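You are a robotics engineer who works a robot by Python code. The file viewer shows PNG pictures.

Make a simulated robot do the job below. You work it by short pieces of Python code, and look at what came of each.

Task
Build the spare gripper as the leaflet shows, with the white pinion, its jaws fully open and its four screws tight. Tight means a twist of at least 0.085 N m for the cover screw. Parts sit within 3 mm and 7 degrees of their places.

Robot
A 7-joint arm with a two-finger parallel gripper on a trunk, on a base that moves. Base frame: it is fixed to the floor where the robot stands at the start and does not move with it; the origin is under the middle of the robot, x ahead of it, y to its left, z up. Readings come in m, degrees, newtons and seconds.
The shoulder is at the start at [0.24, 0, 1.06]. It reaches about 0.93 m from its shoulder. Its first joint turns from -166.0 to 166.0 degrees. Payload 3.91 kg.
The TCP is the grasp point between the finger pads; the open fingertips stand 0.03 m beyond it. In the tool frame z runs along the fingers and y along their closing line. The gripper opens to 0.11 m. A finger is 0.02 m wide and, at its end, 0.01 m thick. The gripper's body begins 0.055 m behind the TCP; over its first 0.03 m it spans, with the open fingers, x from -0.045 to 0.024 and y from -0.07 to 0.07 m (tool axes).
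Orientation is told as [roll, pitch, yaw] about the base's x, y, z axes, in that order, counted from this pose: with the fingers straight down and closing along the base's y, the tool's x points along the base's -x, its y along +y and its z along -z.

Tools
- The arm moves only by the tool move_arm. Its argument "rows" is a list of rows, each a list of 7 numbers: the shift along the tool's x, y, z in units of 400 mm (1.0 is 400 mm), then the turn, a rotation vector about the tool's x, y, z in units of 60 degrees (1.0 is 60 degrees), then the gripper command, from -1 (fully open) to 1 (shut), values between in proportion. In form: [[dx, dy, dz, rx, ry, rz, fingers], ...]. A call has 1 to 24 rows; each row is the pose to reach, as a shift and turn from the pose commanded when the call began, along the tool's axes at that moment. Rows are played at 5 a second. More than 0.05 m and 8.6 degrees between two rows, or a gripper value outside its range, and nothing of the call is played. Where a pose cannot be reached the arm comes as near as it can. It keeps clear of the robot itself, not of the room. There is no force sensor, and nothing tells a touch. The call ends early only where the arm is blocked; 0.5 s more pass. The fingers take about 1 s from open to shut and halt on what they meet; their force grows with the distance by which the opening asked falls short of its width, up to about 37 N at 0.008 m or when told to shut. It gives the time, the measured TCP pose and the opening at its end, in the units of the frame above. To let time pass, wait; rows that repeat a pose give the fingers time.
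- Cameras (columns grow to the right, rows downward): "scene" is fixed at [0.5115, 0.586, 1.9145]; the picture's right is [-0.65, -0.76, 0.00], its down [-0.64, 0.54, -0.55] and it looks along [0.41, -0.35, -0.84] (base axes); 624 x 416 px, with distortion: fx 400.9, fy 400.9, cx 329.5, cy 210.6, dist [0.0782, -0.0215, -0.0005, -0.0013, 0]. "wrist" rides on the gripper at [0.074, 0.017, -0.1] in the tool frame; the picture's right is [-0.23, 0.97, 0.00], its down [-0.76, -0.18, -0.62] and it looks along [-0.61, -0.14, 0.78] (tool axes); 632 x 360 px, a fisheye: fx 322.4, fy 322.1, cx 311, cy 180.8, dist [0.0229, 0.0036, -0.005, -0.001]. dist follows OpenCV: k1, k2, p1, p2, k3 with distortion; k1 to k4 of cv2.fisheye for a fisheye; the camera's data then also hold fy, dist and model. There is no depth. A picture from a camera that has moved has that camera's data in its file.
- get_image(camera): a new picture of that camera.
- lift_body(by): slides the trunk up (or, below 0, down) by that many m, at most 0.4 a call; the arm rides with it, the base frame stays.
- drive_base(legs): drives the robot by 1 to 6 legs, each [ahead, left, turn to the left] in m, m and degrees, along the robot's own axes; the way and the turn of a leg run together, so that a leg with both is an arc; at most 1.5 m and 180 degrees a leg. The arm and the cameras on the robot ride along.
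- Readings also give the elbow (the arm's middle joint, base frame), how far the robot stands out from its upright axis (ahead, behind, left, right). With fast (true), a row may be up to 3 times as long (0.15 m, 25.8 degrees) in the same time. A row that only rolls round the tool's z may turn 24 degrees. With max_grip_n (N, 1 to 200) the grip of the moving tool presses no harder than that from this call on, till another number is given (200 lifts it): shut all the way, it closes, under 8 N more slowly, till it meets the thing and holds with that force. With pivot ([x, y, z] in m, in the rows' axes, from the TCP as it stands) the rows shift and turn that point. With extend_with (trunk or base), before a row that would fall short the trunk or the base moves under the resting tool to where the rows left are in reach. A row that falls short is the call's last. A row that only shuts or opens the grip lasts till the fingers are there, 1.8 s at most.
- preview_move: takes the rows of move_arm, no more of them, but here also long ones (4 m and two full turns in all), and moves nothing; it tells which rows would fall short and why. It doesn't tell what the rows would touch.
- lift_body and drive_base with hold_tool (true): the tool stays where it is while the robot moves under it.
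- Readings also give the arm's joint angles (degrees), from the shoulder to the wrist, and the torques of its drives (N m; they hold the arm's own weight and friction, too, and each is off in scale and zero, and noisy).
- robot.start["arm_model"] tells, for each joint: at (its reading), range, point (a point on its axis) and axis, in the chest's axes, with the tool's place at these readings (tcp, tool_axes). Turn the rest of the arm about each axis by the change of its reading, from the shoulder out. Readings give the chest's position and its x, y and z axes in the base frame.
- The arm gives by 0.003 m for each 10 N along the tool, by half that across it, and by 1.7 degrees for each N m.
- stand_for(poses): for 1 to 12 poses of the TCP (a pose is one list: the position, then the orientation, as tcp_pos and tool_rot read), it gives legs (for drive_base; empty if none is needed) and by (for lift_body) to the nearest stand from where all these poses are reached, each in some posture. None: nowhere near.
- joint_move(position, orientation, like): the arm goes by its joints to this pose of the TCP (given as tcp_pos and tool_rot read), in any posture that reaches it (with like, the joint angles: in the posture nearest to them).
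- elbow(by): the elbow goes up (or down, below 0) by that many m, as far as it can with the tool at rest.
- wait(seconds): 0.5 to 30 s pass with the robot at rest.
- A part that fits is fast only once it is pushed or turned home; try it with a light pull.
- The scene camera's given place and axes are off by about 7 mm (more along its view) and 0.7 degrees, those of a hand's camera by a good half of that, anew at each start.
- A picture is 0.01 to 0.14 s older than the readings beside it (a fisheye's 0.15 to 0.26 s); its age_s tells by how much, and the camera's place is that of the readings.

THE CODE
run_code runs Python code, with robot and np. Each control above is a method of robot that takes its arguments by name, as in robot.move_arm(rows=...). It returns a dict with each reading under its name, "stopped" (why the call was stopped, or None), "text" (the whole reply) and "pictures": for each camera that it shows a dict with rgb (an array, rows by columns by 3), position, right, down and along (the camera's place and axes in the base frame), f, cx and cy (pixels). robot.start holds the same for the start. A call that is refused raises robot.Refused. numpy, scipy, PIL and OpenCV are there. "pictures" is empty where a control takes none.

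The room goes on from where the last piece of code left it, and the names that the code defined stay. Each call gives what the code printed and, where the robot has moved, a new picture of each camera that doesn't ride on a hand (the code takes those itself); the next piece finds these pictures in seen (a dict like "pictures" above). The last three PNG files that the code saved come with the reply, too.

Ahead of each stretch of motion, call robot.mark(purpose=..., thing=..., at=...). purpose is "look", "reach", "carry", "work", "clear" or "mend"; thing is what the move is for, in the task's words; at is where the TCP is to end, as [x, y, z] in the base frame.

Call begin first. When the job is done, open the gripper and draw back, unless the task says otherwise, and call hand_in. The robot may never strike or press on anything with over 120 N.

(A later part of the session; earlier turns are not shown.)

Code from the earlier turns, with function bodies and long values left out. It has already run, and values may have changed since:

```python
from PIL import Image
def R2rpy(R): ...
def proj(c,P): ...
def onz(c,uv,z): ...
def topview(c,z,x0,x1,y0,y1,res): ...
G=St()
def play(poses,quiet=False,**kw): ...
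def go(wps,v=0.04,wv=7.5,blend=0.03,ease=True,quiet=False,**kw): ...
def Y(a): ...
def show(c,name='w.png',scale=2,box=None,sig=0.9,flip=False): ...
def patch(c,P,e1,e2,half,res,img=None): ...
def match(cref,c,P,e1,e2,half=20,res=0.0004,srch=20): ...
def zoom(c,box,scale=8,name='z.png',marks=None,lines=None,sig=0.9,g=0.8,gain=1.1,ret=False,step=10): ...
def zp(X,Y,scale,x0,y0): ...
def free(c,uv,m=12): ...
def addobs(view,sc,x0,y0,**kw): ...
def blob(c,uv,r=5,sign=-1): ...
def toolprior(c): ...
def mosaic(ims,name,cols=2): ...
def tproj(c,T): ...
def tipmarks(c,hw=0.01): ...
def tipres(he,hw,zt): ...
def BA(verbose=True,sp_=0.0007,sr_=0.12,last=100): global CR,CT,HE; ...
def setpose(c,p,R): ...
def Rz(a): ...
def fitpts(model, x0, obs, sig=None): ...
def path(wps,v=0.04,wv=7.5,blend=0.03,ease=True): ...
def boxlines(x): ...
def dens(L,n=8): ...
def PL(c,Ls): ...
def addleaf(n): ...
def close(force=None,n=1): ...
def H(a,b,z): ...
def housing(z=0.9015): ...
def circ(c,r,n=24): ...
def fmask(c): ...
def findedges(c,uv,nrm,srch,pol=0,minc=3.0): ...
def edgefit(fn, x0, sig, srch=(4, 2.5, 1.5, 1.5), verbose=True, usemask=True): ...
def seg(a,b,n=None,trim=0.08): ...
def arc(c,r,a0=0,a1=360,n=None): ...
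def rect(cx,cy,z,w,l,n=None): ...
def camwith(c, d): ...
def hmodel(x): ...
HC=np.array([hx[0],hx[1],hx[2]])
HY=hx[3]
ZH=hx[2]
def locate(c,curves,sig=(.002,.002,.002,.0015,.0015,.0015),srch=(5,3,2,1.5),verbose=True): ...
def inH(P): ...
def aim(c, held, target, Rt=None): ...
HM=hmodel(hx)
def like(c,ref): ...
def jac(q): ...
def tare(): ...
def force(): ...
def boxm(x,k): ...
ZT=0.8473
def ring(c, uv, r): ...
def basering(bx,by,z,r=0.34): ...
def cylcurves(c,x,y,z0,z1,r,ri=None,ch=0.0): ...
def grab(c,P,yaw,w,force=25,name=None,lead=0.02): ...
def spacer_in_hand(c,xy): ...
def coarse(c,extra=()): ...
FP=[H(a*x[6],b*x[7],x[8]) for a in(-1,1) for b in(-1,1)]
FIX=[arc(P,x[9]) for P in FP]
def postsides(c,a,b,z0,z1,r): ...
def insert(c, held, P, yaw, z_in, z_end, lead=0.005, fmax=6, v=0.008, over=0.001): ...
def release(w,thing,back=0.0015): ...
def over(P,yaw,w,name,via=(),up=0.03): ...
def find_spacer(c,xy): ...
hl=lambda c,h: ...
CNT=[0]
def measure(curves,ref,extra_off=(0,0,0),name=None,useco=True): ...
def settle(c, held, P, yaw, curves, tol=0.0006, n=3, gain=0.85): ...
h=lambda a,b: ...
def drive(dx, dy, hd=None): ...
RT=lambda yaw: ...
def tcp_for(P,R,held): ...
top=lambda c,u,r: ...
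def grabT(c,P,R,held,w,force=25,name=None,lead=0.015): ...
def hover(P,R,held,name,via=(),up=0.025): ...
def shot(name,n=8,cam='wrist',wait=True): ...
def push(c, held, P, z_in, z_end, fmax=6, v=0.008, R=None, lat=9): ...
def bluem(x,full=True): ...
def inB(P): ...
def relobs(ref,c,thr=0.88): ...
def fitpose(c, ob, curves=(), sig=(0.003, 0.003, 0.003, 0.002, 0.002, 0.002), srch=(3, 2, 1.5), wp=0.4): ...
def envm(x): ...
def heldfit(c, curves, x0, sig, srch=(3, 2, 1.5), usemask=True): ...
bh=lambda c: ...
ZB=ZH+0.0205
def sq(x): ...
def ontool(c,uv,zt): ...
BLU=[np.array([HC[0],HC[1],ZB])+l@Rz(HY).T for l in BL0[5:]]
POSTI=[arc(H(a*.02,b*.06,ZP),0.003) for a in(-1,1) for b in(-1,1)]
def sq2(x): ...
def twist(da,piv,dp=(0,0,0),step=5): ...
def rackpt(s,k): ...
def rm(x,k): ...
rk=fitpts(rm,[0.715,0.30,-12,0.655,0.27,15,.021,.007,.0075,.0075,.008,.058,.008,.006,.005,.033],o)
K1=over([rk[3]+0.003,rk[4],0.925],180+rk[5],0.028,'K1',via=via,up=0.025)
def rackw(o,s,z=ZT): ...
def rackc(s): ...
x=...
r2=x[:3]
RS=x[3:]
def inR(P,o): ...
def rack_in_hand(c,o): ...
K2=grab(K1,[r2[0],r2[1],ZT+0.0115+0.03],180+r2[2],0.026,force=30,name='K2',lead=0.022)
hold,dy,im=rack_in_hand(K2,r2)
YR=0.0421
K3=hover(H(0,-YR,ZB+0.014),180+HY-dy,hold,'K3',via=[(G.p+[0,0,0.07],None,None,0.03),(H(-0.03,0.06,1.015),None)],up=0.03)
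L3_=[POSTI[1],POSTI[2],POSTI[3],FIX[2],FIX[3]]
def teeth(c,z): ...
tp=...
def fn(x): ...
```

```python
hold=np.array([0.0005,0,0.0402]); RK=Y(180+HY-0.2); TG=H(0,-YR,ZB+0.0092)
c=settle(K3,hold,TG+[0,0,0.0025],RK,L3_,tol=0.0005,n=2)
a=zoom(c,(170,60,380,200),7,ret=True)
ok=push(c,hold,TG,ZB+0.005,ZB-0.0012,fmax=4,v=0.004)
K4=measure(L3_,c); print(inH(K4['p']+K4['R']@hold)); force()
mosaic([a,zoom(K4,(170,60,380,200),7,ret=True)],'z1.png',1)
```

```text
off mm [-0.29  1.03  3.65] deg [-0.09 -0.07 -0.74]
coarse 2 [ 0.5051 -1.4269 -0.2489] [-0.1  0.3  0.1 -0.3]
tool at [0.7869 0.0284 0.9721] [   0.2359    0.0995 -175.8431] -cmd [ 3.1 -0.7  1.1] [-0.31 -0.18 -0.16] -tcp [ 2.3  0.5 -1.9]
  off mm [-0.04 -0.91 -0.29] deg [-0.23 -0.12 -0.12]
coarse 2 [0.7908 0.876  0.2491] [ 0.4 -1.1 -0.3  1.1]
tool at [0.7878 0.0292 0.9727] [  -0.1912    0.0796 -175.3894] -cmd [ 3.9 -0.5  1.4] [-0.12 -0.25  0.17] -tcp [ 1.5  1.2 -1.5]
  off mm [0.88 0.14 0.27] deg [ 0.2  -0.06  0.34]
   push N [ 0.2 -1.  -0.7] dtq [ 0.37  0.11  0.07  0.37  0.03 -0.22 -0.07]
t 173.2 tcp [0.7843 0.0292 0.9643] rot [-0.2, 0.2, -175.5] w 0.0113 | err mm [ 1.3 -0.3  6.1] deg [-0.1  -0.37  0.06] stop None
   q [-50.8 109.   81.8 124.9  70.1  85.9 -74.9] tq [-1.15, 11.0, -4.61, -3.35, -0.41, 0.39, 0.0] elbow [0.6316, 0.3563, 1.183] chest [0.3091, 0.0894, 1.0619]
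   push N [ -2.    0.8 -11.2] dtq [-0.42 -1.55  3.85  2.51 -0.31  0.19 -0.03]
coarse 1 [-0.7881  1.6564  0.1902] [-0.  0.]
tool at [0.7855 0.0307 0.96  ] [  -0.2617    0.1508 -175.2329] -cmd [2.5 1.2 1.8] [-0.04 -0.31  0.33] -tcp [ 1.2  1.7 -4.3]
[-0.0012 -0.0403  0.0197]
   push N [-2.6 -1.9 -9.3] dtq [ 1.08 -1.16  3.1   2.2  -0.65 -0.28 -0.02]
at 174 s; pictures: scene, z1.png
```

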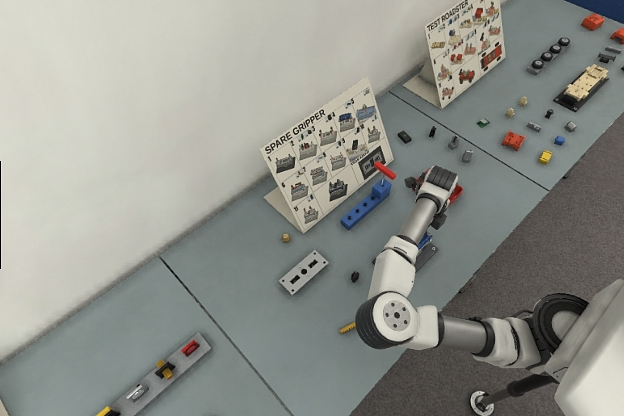

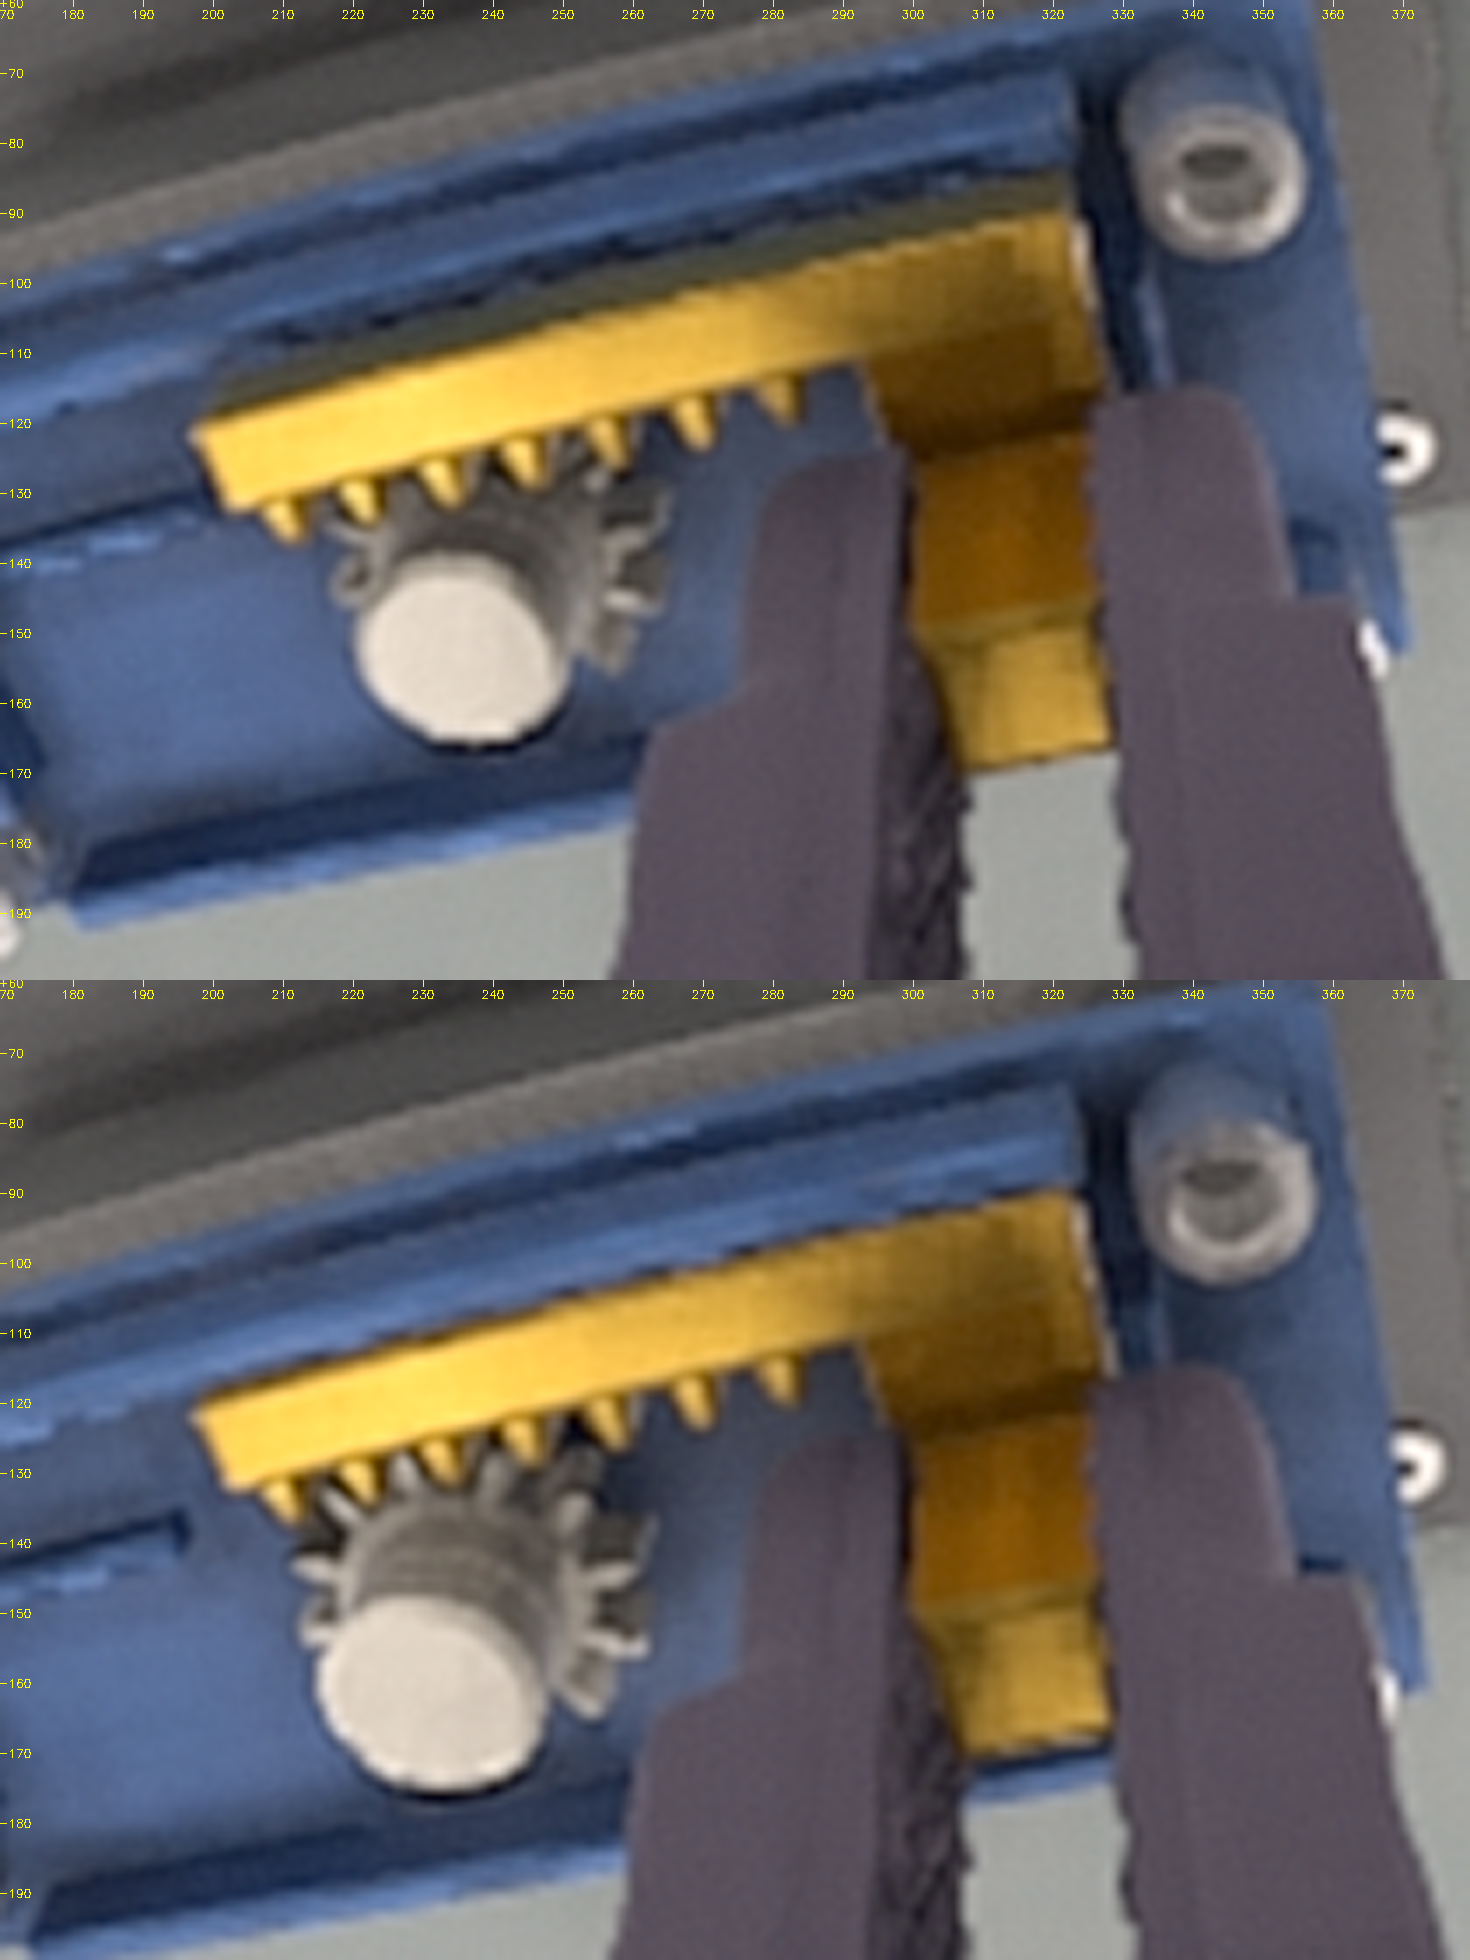

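```python
release(0.02,'rack',0.003)
OFF=np.array([0.003,-0.0005,0.0005])
robot.mark(purpose='reach',thing='rack',at=[rk[0],rk[1],0.889])
K5=over([rk[0]+0.002,rk[1]+0.001,0.922],180+rk[2],0.026,'K5',via=[(G.p+[0,0,0.04],None,None,0.025),(H(-0.03,0.09,1.01),None)],up=0.03)
def rackc2(s):
    xb,xf,yo,yi,wb,yL,t,px,py,hp=s
    return [seg((xb,0.012,t),(xb,yL,t),14),seg((xb,yL,t),(xb-wb,yL,t),4,.2),seg((xb,-yo,t),(px,-yo,t),7),seg((xb-wb-0.001,yi,t),(px,yi,t),5),*rect(0,0,hp,2*px,2*py,5),seg((px,-py,t),(px,-py,hp),6),seg((px,py,t),(px,py,hp),6)]
x=edgefit(lambda x:[(K5,proj(K5,np.array([x[0],x[1],ZT+x[3]])+l@Rz(x[2]).T)) for l in rackc2(RS)],[rk[0],rk[1]+.0008,rk[2],0],[.002,.002,1,.0015],srch=(4,3,2,1.5))
zoom(K5,(190,50,360,160),8,'z1.png',lines=[proj(K5,np.array([x[0],x[1],ZT+x[3]])+l@Rz(x[2]).T) for l in rackc2(RS)]); r1=x
```

```text
t 177.6 tcp [0.7118 0.3119 0.9232] rot [0.0, 0.1, 167.7] w 0.0264 | err mm [ 3.4 -3.2  1.7] deg [-0.02 -0.1   0.09] stop None
   q [-95.9  94.6  80.4 128.5  80.5  94.5 -16.7] tq [-1.36, 12.98, -7.91, -3.84, -0.04, 0.1, 0.04] elbow [0.382, 0.4543, 1.095] chest [0.309, 0.0887, 1.0582]
edgefit n=59 med 0.19 px
  x [  0.7094   0.3152 -12.7787   0.0006] 
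 sd [0.0002 0.0001 0.1677 0.0003]
z1.png px = (X+.5)/8-.5+190, (Y+.5)/8-.5+50
at 178 s; pictures: scene, z1.png
```

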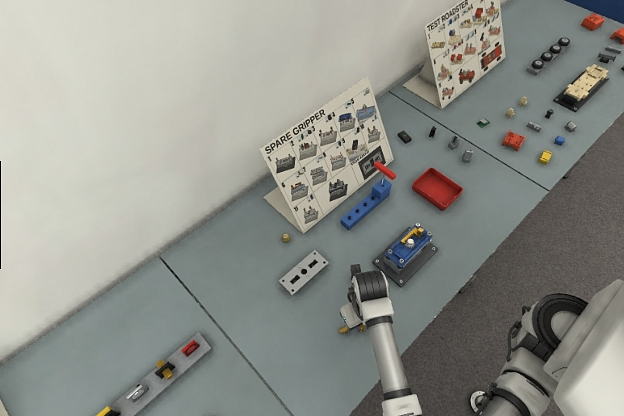

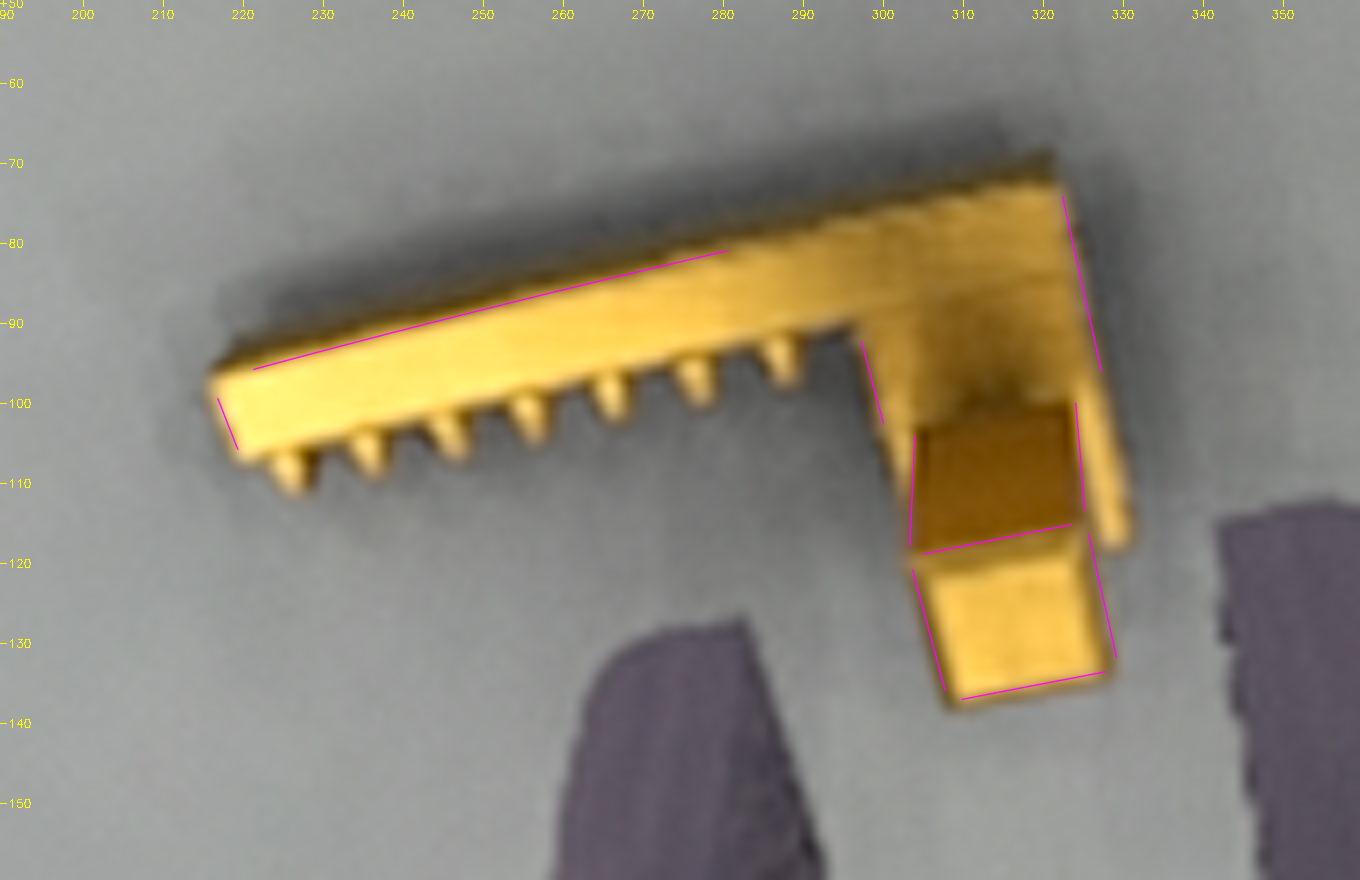

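```python
BOX=[(-.029,.029,-.069,.069,-0.042,-0.0005),(-.029,.029,-.069,.069,0.016,0.0200),(-.0263,-.0225,-.051,.051,0.02,0.029),(.0225,.0263,-.051,.051,0.02,0.029)]
def visible(c,P,m=0.0012):
    o=inH(c['position']); Q=(np.asarray(P)-HC)@Rz(HY); d=o-Q; vis=np.ones(len(Q),bool)
    for b in BOX:
        lo=np.array(b[0::2])-[m,m,0]; hi=np.array(b[1::2])+[m,m,0]
        t1=(lo-Q)/d; t2=(hi-Q)/d; tn=np.minimum(t1,t2).max(1); tf=np.maximum(t1,t2).min(1)
        vis&=~((tn<tf)&(tn*np.linalg.norm(d,axis=1)>0.002))
    return vis
def viscurves(c,curves,whole=0.7):
    out=[]
    for l in curves:
        v=visible(c,l); u=proj(c,l).round().astype(int); ins=(u[:,0]>1)&(u[:,0]<630)&(u[:,1]>1)&(u[:,1]<358); v&=ins; v[ins]&=fmask(c)[u[ins,1],u[ins,0]]==0
        closed=np.linalg.norm(l[0]-l[-1])<1e-4
        if closed:
            if v.mean()>=whole: out.append(l)
        else:
            i=np.where(v)[0]
            for s in np.split(i,np.where(np.diff(i)>1)[0]+1):
                if len(s)>=3: out.append(l[s])
    return out
FP_all=list(FP)
def loc(c,curves,co=True,srch=(3,2,1.5)):
    global FP
    FP=[P for P in FP_all if visible(c,arc(P,0.005)).all()]
    if co: coarse(c)
    FP=FP_all
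    cv=viscurves(c,curves); fitpose(c,[],cv,sig=(.002,.002,.002,.0015,.0015,.002),srch=srch); return cv
def measure(curves,ref,extra_off=(0,0,0),name=None):
    CNT[0]+=1; c=shot(name or 'm%d'%CNT[0],6); like(c,ref); setpose(c,c['p']+np.array(extra_off),c['R']); c['cv']=loc(c,curves); return c
LB=POSTI+FIX+[HM[0][2:-2],HM[2][2:-2],BLU[1][3:-3],BLU[3][3:-3]]
K6=grab(K5,[r1[0],r1[1],ZT+r1[3]+0.0402],180+r1[2],0.026,force=30,name='K6',lead=0.022)
hp,dy,im=rack_in_hand(K6,r1[:3]); mosaic([zoom(K2,(170,70,370,180),7,ret=True),zoom(K6,(170,70,370,180),7,ret=True)],'z1.png',1)
hold=hp-[0.0005,0.0005,0]
OFF=np.array([0.0025,-0.0005,0.001])
robot.mark(purpose='carry',thing='rack',at=list(H(0,YR,ZB+0.042)))
K7=hover(H(0,YR,ZB+0.013),HY-0.2,hold,'K7',via=[(G.p+[0,0,0.06],Y(160),None,0.03),(H(-0.045,0.15,1.005),Y(75))],up=0.03)
cv=loc(K7,LB); print(inH(K7['p']+K7['R']@hold)); zoom(K7,(90,0,450,240),4.4,'z2.png',lines=[proj(K7,l) for l in cv])
```

```text
t 180.3 tcp [0.7084 0.3139 0.8889] rot [0.0, 0.2, 167.2] w 0.0151 | err mm [ 2.  -1.8  1.3] deg [-0.04 -0.2  -0.02] stop None
   q [-96.6  92.3  85.2 129.7  85.3  92.1 -16.2] tq [-0.68, 13.41, -8.29, -3.37, -0.12, 0.17, -0.01] elbow [0.3758, 0.4564, 1.0754] chest [0.3089, 0.0887, 1.0582]
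edgefit n=38 med 0.26 px
  x [  0.7102   0.3144 -11.7221   0.0025] 
 sd [0.0001 0.0002 0.1642 0.0003]
rack foot in tool [0.001  0.0006 0.0383] yaw rel 1.0565721668093602
t 187.1 tcp [0.7806 0.112  0.9716] rot [-0.2, -0.2, 4.3] w 0.0114 | err mm [ 1.7 -1.6  0.8] deg [-0.18 -0.21  0.02] stop None
   q [-62.6  99.3  75.1 126.3  73.8  96.  114.4] tq [-1.08, 12.17, -8.39, -5.27, -0.15, 0.26, 0.03] elbow [0.5785, 0.4088, 1.1278] chest [0.3102, 0.0898, 1.0615]
coarse 1 [ 0.1855  0.0948 -0.0032] [0. 0.]
pose: 0 pts 119 edge, med 0.50 px, sd mm [0.08 0.08 0.12] tool [0.7815 0.1126 0.9706] [-0.03 -0.01  4.44] -cmd [ 2.6 -1.  -0.2] [-0.03 -0.01  0.16]
[0.     0.0416 0.0323]
z2.png px = (X+.5)/4.4-.5+90, (Y+.5)/4.4-.5+0
at 188 s; pictures: scene, z1.png, z2.png
```

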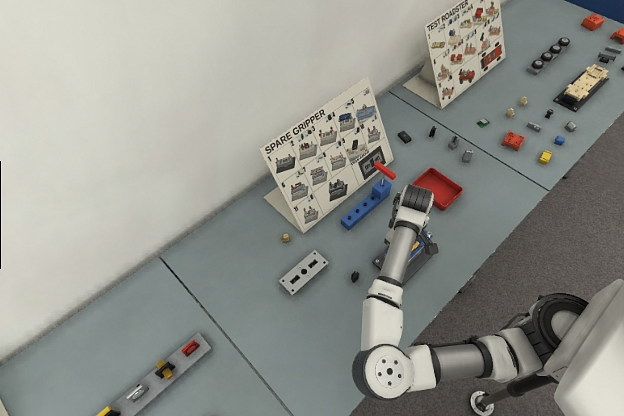

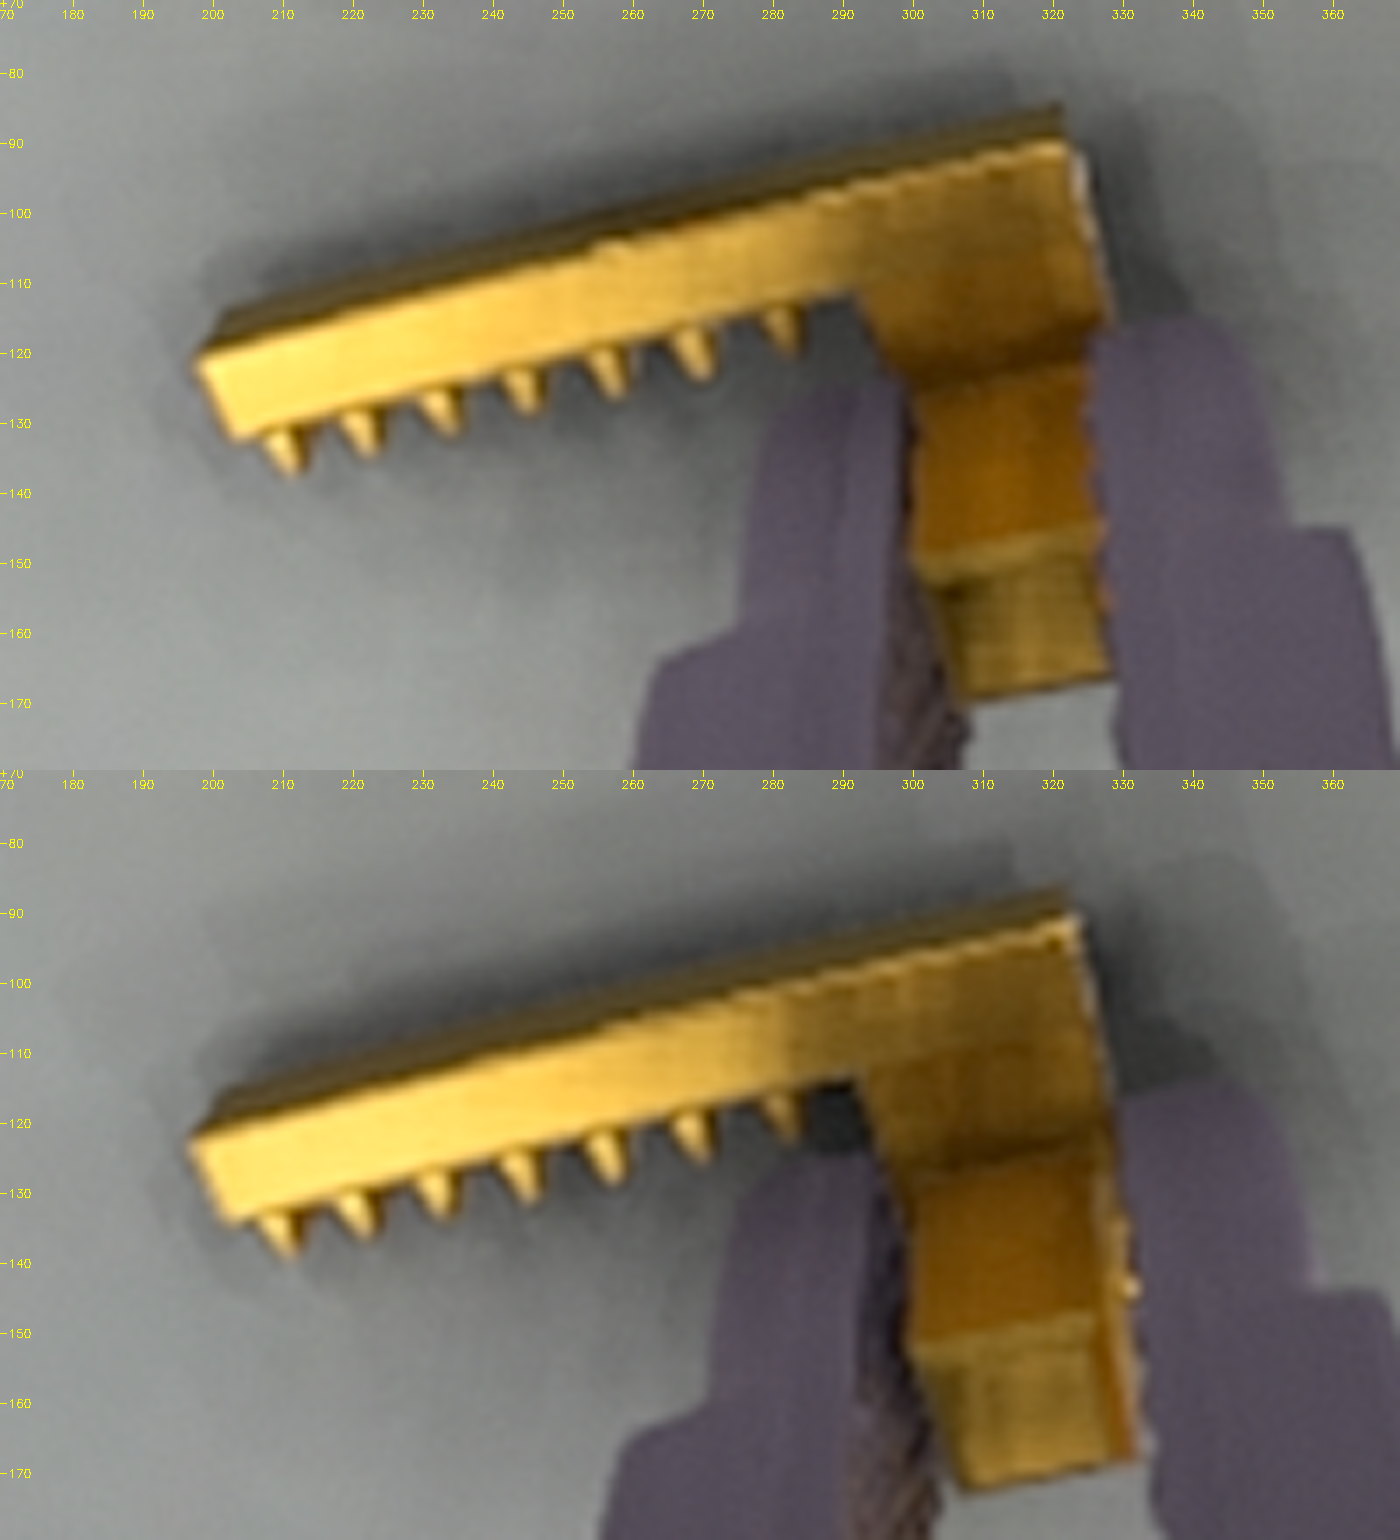

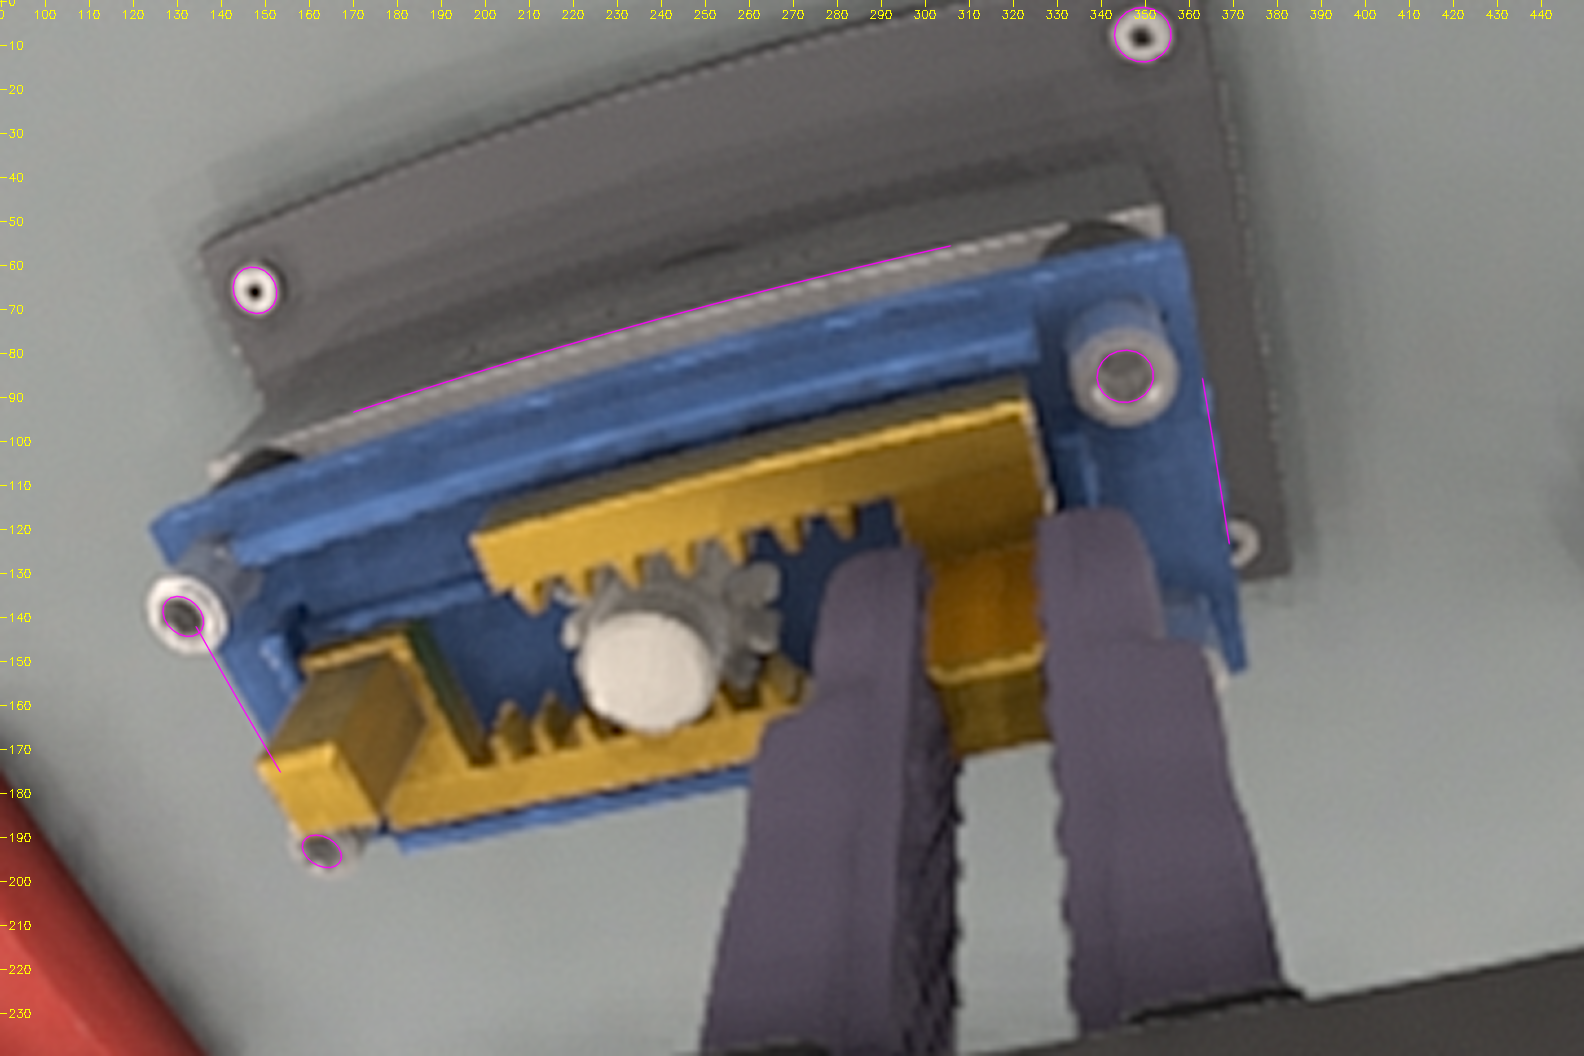

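```python
import inspect
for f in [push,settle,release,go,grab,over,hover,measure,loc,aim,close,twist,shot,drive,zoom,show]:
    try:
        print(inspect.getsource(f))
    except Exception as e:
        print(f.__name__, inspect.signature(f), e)
print(G.p,G.g,G.r['grip_width'] if 'grip_width' in G.r else G.r.keys())
show(K7,'k7')
```

```text
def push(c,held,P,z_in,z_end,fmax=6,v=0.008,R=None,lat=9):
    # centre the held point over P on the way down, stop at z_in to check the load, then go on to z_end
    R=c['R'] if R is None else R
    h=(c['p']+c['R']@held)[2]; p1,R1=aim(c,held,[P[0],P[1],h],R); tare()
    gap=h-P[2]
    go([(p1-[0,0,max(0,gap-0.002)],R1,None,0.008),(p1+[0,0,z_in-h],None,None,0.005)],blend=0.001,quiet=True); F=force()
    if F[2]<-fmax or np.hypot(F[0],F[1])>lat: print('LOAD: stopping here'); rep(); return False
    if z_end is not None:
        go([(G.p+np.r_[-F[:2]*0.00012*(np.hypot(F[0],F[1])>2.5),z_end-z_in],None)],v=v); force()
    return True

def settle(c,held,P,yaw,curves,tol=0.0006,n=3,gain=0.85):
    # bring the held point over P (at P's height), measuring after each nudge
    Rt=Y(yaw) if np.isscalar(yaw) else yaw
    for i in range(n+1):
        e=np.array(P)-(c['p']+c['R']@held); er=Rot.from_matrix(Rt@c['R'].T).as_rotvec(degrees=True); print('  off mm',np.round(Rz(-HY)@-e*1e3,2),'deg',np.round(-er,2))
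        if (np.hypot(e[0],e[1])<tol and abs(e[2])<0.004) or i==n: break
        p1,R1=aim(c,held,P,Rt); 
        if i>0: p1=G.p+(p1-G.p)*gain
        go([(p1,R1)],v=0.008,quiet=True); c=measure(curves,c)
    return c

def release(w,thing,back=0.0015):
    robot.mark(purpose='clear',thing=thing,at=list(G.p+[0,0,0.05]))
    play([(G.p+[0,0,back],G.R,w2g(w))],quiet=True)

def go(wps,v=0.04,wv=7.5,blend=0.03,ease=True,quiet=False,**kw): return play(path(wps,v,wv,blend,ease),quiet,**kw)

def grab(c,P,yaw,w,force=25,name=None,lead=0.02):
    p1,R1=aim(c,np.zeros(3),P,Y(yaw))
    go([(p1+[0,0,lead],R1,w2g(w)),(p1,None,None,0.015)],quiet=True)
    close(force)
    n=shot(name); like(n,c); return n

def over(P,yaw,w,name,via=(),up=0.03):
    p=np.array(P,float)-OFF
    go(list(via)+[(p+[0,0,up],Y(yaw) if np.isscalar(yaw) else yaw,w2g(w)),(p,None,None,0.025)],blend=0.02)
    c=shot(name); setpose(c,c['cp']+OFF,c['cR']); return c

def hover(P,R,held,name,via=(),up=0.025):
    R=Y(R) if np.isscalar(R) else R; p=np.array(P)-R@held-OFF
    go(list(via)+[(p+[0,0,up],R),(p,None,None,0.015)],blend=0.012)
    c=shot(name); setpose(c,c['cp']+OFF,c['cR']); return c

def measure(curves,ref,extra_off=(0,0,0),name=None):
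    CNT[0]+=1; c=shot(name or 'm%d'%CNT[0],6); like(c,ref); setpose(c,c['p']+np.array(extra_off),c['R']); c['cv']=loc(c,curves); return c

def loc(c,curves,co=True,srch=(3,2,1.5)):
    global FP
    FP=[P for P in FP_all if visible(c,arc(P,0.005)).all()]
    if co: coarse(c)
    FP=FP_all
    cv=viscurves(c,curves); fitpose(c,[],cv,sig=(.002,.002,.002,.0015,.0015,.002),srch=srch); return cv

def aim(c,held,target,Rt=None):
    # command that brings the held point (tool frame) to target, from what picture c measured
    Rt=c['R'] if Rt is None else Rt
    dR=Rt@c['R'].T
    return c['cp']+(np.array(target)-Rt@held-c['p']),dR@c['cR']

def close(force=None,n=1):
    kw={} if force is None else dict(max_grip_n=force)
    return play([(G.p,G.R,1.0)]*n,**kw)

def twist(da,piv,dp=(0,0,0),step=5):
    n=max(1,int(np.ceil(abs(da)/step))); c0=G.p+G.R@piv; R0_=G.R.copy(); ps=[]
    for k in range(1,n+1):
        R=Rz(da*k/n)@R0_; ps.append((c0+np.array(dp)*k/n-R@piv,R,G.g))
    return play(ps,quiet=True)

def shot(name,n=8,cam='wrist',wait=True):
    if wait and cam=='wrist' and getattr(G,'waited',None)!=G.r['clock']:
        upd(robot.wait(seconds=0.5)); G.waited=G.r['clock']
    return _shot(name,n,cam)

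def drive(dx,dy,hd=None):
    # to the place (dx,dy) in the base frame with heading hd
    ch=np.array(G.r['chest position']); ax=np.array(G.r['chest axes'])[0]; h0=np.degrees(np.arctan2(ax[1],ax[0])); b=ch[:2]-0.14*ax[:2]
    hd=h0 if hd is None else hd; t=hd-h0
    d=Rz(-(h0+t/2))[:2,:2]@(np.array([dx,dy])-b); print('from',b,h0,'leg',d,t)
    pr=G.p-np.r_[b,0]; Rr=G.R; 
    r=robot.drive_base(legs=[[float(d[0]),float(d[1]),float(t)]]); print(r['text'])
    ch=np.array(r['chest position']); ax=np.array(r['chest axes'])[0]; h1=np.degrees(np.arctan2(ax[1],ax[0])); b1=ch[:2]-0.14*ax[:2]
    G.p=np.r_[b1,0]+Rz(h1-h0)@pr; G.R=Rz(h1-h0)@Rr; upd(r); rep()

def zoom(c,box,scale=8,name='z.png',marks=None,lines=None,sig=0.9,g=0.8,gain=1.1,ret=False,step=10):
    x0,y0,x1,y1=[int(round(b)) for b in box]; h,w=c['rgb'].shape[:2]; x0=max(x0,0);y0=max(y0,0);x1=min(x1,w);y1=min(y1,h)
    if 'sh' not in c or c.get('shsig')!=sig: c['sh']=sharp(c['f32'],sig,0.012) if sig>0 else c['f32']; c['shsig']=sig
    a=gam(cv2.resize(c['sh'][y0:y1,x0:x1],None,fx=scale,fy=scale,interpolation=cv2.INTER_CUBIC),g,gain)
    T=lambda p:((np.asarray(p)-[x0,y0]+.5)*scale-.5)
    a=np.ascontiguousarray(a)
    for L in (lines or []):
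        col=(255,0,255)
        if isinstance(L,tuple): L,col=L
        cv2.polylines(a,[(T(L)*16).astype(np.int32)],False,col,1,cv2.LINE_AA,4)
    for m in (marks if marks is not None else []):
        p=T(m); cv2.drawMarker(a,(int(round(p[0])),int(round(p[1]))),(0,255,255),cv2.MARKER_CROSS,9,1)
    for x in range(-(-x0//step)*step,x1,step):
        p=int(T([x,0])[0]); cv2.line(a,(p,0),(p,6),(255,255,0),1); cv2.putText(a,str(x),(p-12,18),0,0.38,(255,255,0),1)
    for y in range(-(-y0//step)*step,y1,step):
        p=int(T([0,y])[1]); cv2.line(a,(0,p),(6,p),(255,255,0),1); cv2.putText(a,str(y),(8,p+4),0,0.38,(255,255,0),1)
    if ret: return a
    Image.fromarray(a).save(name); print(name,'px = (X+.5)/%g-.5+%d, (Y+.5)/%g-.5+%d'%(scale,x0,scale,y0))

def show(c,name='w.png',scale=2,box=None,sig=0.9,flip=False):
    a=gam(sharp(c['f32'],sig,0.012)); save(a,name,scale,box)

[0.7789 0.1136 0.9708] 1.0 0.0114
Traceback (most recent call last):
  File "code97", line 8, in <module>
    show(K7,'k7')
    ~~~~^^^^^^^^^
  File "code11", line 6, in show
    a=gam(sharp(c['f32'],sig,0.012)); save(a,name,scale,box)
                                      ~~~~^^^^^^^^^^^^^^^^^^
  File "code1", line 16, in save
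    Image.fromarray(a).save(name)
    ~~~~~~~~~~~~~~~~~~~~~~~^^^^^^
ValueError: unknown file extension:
at 188 s; pictures: none, as the robot has not moved
```

```python
show(K7,'k7.png')
print(hold, inH(K7['p']+K7['R']@hold), YR)
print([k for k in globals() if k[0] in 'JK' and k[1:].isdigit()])
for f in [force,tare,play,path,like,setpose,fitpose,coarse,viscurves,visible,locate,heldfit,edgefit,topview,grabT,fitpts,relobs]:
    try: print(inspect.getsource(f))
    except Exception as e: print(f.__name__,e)
```

```text
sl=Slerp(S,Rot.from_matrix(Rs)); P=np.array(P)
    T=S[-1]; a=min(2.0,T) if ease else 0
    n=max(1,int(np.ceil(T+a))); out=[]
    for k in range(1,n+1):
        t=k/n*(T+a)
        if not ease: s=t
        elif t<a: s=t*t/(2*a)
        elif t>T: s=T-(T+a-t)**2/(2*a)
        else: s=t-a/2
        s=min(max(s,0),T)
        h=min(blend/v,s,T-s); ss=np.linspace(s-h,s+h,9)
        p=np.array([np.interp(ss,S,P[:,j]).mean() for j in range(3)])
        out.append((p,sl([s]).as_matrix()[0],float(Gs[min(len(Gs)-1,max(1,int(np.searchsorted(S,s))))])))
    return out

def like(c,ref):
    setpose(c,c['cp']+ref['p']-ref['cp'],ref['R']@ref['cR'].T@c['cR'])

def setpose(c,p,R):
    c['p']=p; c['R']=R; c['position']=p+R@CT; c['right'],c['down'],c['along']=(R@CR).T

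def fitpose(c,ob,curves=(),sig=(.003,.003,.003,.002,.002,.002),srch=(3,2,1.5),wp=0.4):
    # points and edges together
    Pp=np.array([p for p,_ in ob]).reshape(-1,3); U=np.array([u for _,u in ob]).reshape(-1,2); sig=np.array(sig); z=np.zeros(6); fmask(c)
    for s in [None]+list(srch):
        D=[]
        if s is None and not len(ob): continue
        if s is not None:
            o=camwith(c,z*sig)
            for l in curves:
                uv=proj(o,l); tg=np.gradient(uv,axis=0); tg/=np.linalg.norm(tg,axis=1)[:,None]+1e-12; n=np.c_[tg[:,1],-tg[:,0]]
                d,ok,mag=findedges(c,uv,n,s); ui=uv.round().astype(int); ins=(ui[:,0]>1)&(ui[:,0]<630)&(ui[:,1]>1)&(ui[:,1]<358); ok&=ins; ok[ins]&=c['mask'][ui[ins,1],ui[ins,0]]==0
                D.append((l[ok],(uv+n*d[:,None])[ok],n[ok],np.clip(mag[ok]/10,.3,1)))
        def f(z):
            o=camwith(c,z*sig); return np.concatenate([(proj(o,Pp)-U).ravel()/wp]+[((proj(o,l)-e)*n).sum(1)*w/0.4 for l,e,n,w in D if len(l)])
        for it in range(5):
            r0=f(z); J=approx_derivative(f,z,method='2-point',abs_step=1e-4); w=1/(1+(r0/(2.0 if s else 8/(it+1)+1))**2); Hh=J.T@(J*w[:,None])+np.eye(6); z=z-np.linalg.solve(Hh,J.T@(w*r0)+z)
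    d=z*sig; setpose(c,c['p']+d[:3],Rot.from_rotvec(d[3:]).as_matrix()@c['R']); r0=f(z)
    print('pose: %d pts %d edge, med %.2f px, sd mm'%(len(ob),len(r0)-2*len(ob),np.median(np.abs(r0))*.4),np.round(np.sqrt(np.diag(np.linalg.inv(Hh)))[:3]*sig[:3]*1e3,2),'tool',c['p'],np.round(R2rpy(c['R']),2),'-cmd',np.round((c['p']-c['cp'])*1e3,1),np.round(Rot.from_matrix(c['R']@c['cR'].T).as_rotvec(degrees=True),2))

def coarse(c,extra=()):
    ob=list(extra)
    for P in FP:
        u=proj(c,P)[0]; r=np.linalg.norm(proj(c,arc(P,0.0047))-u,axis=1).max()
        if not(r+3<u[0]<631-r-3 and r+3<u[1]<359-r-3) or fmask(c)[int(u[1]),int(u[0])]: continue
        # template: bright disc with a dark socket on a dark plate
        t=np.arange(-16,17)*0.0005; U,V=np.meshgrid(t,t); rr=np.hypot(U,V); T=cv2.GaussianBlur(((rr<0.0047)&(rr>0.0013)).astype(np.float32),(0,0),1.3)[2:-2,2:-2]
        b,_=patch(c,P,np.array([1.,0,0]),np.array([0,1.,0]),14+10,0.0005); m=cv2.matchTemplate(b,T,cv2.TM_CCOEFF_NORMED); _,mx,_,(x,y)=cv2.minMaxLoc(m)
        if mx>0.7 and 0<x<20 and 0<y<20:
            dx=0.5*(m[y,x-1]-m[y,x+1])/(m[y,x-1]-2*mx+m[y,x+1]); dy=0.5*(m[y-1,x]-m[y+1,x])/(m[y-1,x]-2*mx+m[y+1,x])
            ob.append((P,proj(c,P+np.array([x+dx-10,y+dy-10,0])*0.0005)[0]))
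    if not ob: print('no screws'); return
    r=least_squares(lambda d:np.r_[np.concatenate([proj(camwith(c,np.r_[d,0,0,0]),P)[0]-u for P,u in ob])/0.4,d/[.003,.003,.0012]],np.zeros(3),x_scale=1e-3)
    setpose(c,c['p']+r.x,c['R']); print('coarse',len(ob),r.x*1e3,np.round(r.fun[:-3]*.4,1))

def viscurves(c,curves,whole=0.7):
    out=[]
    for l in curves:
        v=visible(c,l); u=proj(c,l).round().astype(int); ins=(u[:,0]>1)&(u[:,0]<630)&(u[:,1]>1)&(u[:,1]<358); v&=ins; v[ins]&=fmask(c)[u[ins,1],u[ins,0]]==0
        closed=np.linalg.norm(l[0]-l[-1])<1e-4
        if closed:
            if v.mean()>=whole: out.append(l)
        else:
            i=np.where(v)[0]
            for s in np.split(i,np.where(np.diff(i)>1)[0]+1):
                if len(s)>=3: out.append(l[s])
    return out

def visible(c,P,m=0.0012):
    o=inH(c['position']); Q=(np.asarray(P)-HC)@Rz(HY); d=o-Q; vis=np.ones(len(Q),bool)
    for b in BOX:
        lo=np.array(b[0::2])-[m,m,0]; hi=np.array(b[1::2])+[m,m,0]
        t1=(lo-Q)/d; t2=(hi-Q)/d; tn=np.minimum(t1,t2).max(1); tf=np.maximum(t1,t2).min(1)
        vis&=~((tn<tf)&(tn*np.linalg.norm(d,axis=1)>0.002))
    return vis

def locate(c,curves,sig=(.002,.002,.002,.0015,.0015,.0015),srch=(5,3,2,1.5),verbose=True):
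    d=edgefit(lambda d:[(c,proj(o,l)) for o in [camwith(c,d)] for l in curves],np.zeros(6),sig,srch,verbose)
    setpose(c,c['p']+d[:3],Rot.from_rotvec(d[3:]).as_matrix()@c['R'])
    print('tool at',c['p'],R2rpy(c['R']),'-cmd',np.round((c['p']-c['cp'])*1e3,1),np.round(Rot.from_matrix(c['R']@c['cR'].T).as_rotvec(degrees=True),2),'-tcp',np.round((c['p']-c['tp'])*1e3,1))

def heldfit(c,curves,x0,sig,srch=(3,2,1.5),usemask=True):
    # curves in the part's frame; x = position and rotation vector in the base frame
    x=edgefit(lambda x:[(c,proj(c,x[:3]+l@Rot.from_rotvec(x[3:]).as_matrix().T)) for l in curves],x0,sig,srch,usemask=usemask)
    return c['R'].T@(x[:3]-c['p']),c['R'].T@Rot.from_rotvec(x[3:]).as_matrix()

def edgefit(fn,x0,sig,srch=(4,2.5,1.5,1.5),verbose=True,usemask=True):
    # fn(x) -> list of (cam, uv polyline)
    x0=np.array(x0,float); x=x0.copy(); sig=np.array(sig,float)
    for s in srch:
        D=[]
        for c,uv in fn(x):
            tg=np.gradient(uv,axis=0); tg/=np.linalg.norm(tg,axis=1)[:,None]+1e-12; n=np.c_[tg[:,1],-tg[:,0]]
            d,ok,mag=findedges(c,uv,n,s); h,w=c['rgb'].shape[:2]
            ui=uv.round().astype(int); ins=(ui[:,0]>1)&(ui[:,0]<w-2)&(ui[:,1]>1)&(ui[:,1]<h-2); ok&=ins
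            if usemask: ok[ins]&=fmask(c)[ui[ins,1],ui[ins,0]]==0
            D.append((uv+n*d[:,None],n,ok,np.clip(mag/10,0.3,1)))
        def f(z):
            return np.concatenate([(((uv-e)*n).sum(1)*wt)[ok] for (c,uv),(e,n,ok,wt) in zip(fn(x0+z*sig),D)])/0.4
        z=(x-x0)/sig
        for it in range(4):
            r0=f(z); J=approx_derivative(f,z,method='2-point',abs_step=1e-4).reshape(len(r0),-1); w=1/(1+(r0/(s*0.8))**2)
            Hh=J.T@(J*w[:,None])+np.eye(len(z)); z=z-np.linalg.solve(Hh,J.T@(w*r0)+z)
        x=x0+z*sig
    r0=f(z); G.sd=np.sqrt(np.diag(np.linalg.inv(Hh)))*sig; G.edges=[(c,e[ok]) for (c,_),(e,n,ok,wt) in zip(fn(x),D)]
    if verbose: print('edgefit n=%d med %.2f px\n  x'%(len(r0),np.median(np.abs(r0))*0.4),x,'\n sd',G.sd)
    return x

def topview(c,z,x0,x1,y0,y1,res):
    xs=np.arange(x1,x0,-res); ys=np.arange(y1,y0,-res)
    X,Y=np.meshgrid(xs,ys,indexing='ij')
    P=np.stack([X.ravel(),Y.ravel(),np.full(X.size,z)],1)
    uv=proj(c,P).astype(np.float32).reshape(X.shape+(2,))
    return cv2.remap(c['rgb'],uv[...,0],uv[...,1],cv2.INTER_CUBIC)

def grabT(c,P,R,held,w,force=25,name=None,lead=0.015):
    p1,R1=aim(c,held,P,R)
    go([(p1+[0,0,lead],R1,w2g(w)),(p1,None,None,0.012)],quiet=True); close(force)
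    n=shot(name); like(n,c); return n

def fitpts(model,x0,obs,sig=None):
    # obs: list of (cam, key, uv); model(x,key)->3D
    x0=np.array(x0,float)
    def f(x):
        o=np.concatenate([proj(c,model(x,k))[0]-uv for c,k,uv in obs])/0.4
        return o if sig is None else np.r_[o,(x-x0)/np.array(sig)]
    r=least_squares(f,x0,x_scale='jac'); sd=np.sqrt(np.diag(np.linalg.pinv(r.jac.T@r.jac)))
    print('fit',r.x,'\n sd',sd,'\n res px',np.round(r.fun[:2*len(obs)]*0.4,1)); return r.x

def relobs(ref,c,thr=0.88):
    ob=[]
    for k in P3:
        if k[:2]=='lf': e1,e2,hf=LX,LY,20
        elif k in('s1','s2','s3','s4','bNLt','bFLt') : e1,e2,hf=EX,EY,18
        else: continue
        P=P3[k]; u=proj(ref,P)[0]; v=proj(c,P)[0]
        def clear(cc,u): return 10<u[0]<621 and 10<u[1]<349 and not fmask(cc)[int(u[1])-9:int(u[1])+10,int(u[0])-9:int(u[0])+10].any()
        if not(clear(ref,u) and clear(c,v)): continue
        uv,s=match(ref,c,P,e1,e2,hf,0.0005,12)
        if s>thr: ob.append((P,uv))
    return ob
at 188 s; pictures: k7.png
```

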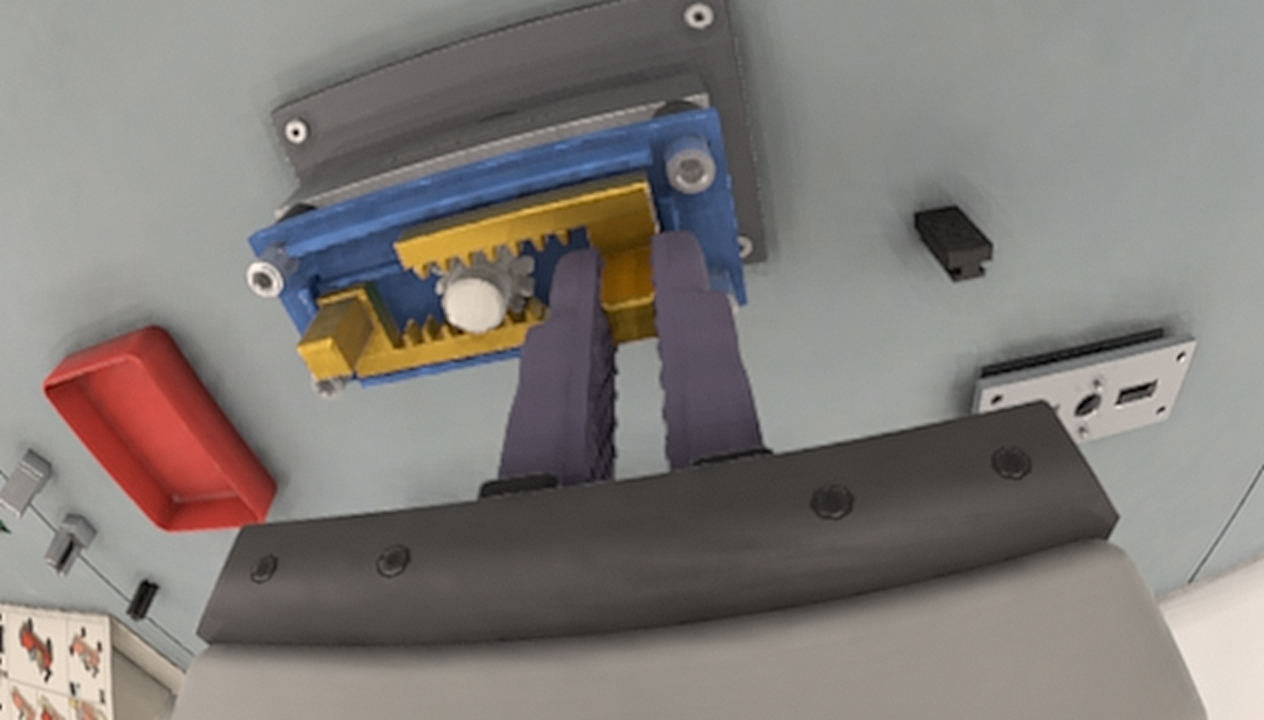

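```python
TG=H(0,YR,ZB+0.0092)
robot.mark(purpose='carry',thing='left rack',at=list(H(0,YR,ZB+0.038)))
ok=push(K7,hold,TG,ZB+0.005,ZB-0.0012,fmax=4,v=0.004); print(ok)
K8=measure(LB,K7,name='K8'); print(np.round(inH(K8['p']+K8['R']@hold)*1e3,1))
zoom(K8,(130,60,380,210),5,'z.png')
```

```text
push N [-0.1 -0.   0.1] dtq [ 0.16  0.52  0.25 -0.05 -0.04  0.   -0.05]
t 189.5 tcp [0.7796 0.1119 0.9633] rot [0.1, 0.0, 4.0] w 0.0114 | err mm [ 0.8 -2.2  5.5] deg [ 0.1   0.01 -0.28] stop None
   q [-62.5  98.9  76.4 126.6  74.8  95.6 114.3] tq [-0.93, 11.64, -5.85, -4.34, -0.12, 0.07, 0.05] elbow [0.5819, 0.4097, 1.1227] chest [0.3097, 0.0897, 1.0617]
   push N [ 0.4 -0.1 -8.4] dtq [-0.31 -1.44  2.71  0.56  0.01 -0.12  0.05]
True
coarse 1 [ 0.0234 -2.1229  0.2125] [-0.  0.]
pose: 0 pts 99 edge, med 1.04 px, sd mm [0.09 0.08 0.14] tool [0.7822 0.1104 0.9586] [0.15 0.12 4.38] -cmd [ 3.3 -3.6  0.9] [0.14 0.13 0.1 ]
[ 0.5 39.5 20.4]
z.png px = (X+.5)/5-.5+130, (Y+.5)/5-.5+60
at 190 s; pictures: scene, z.png
```

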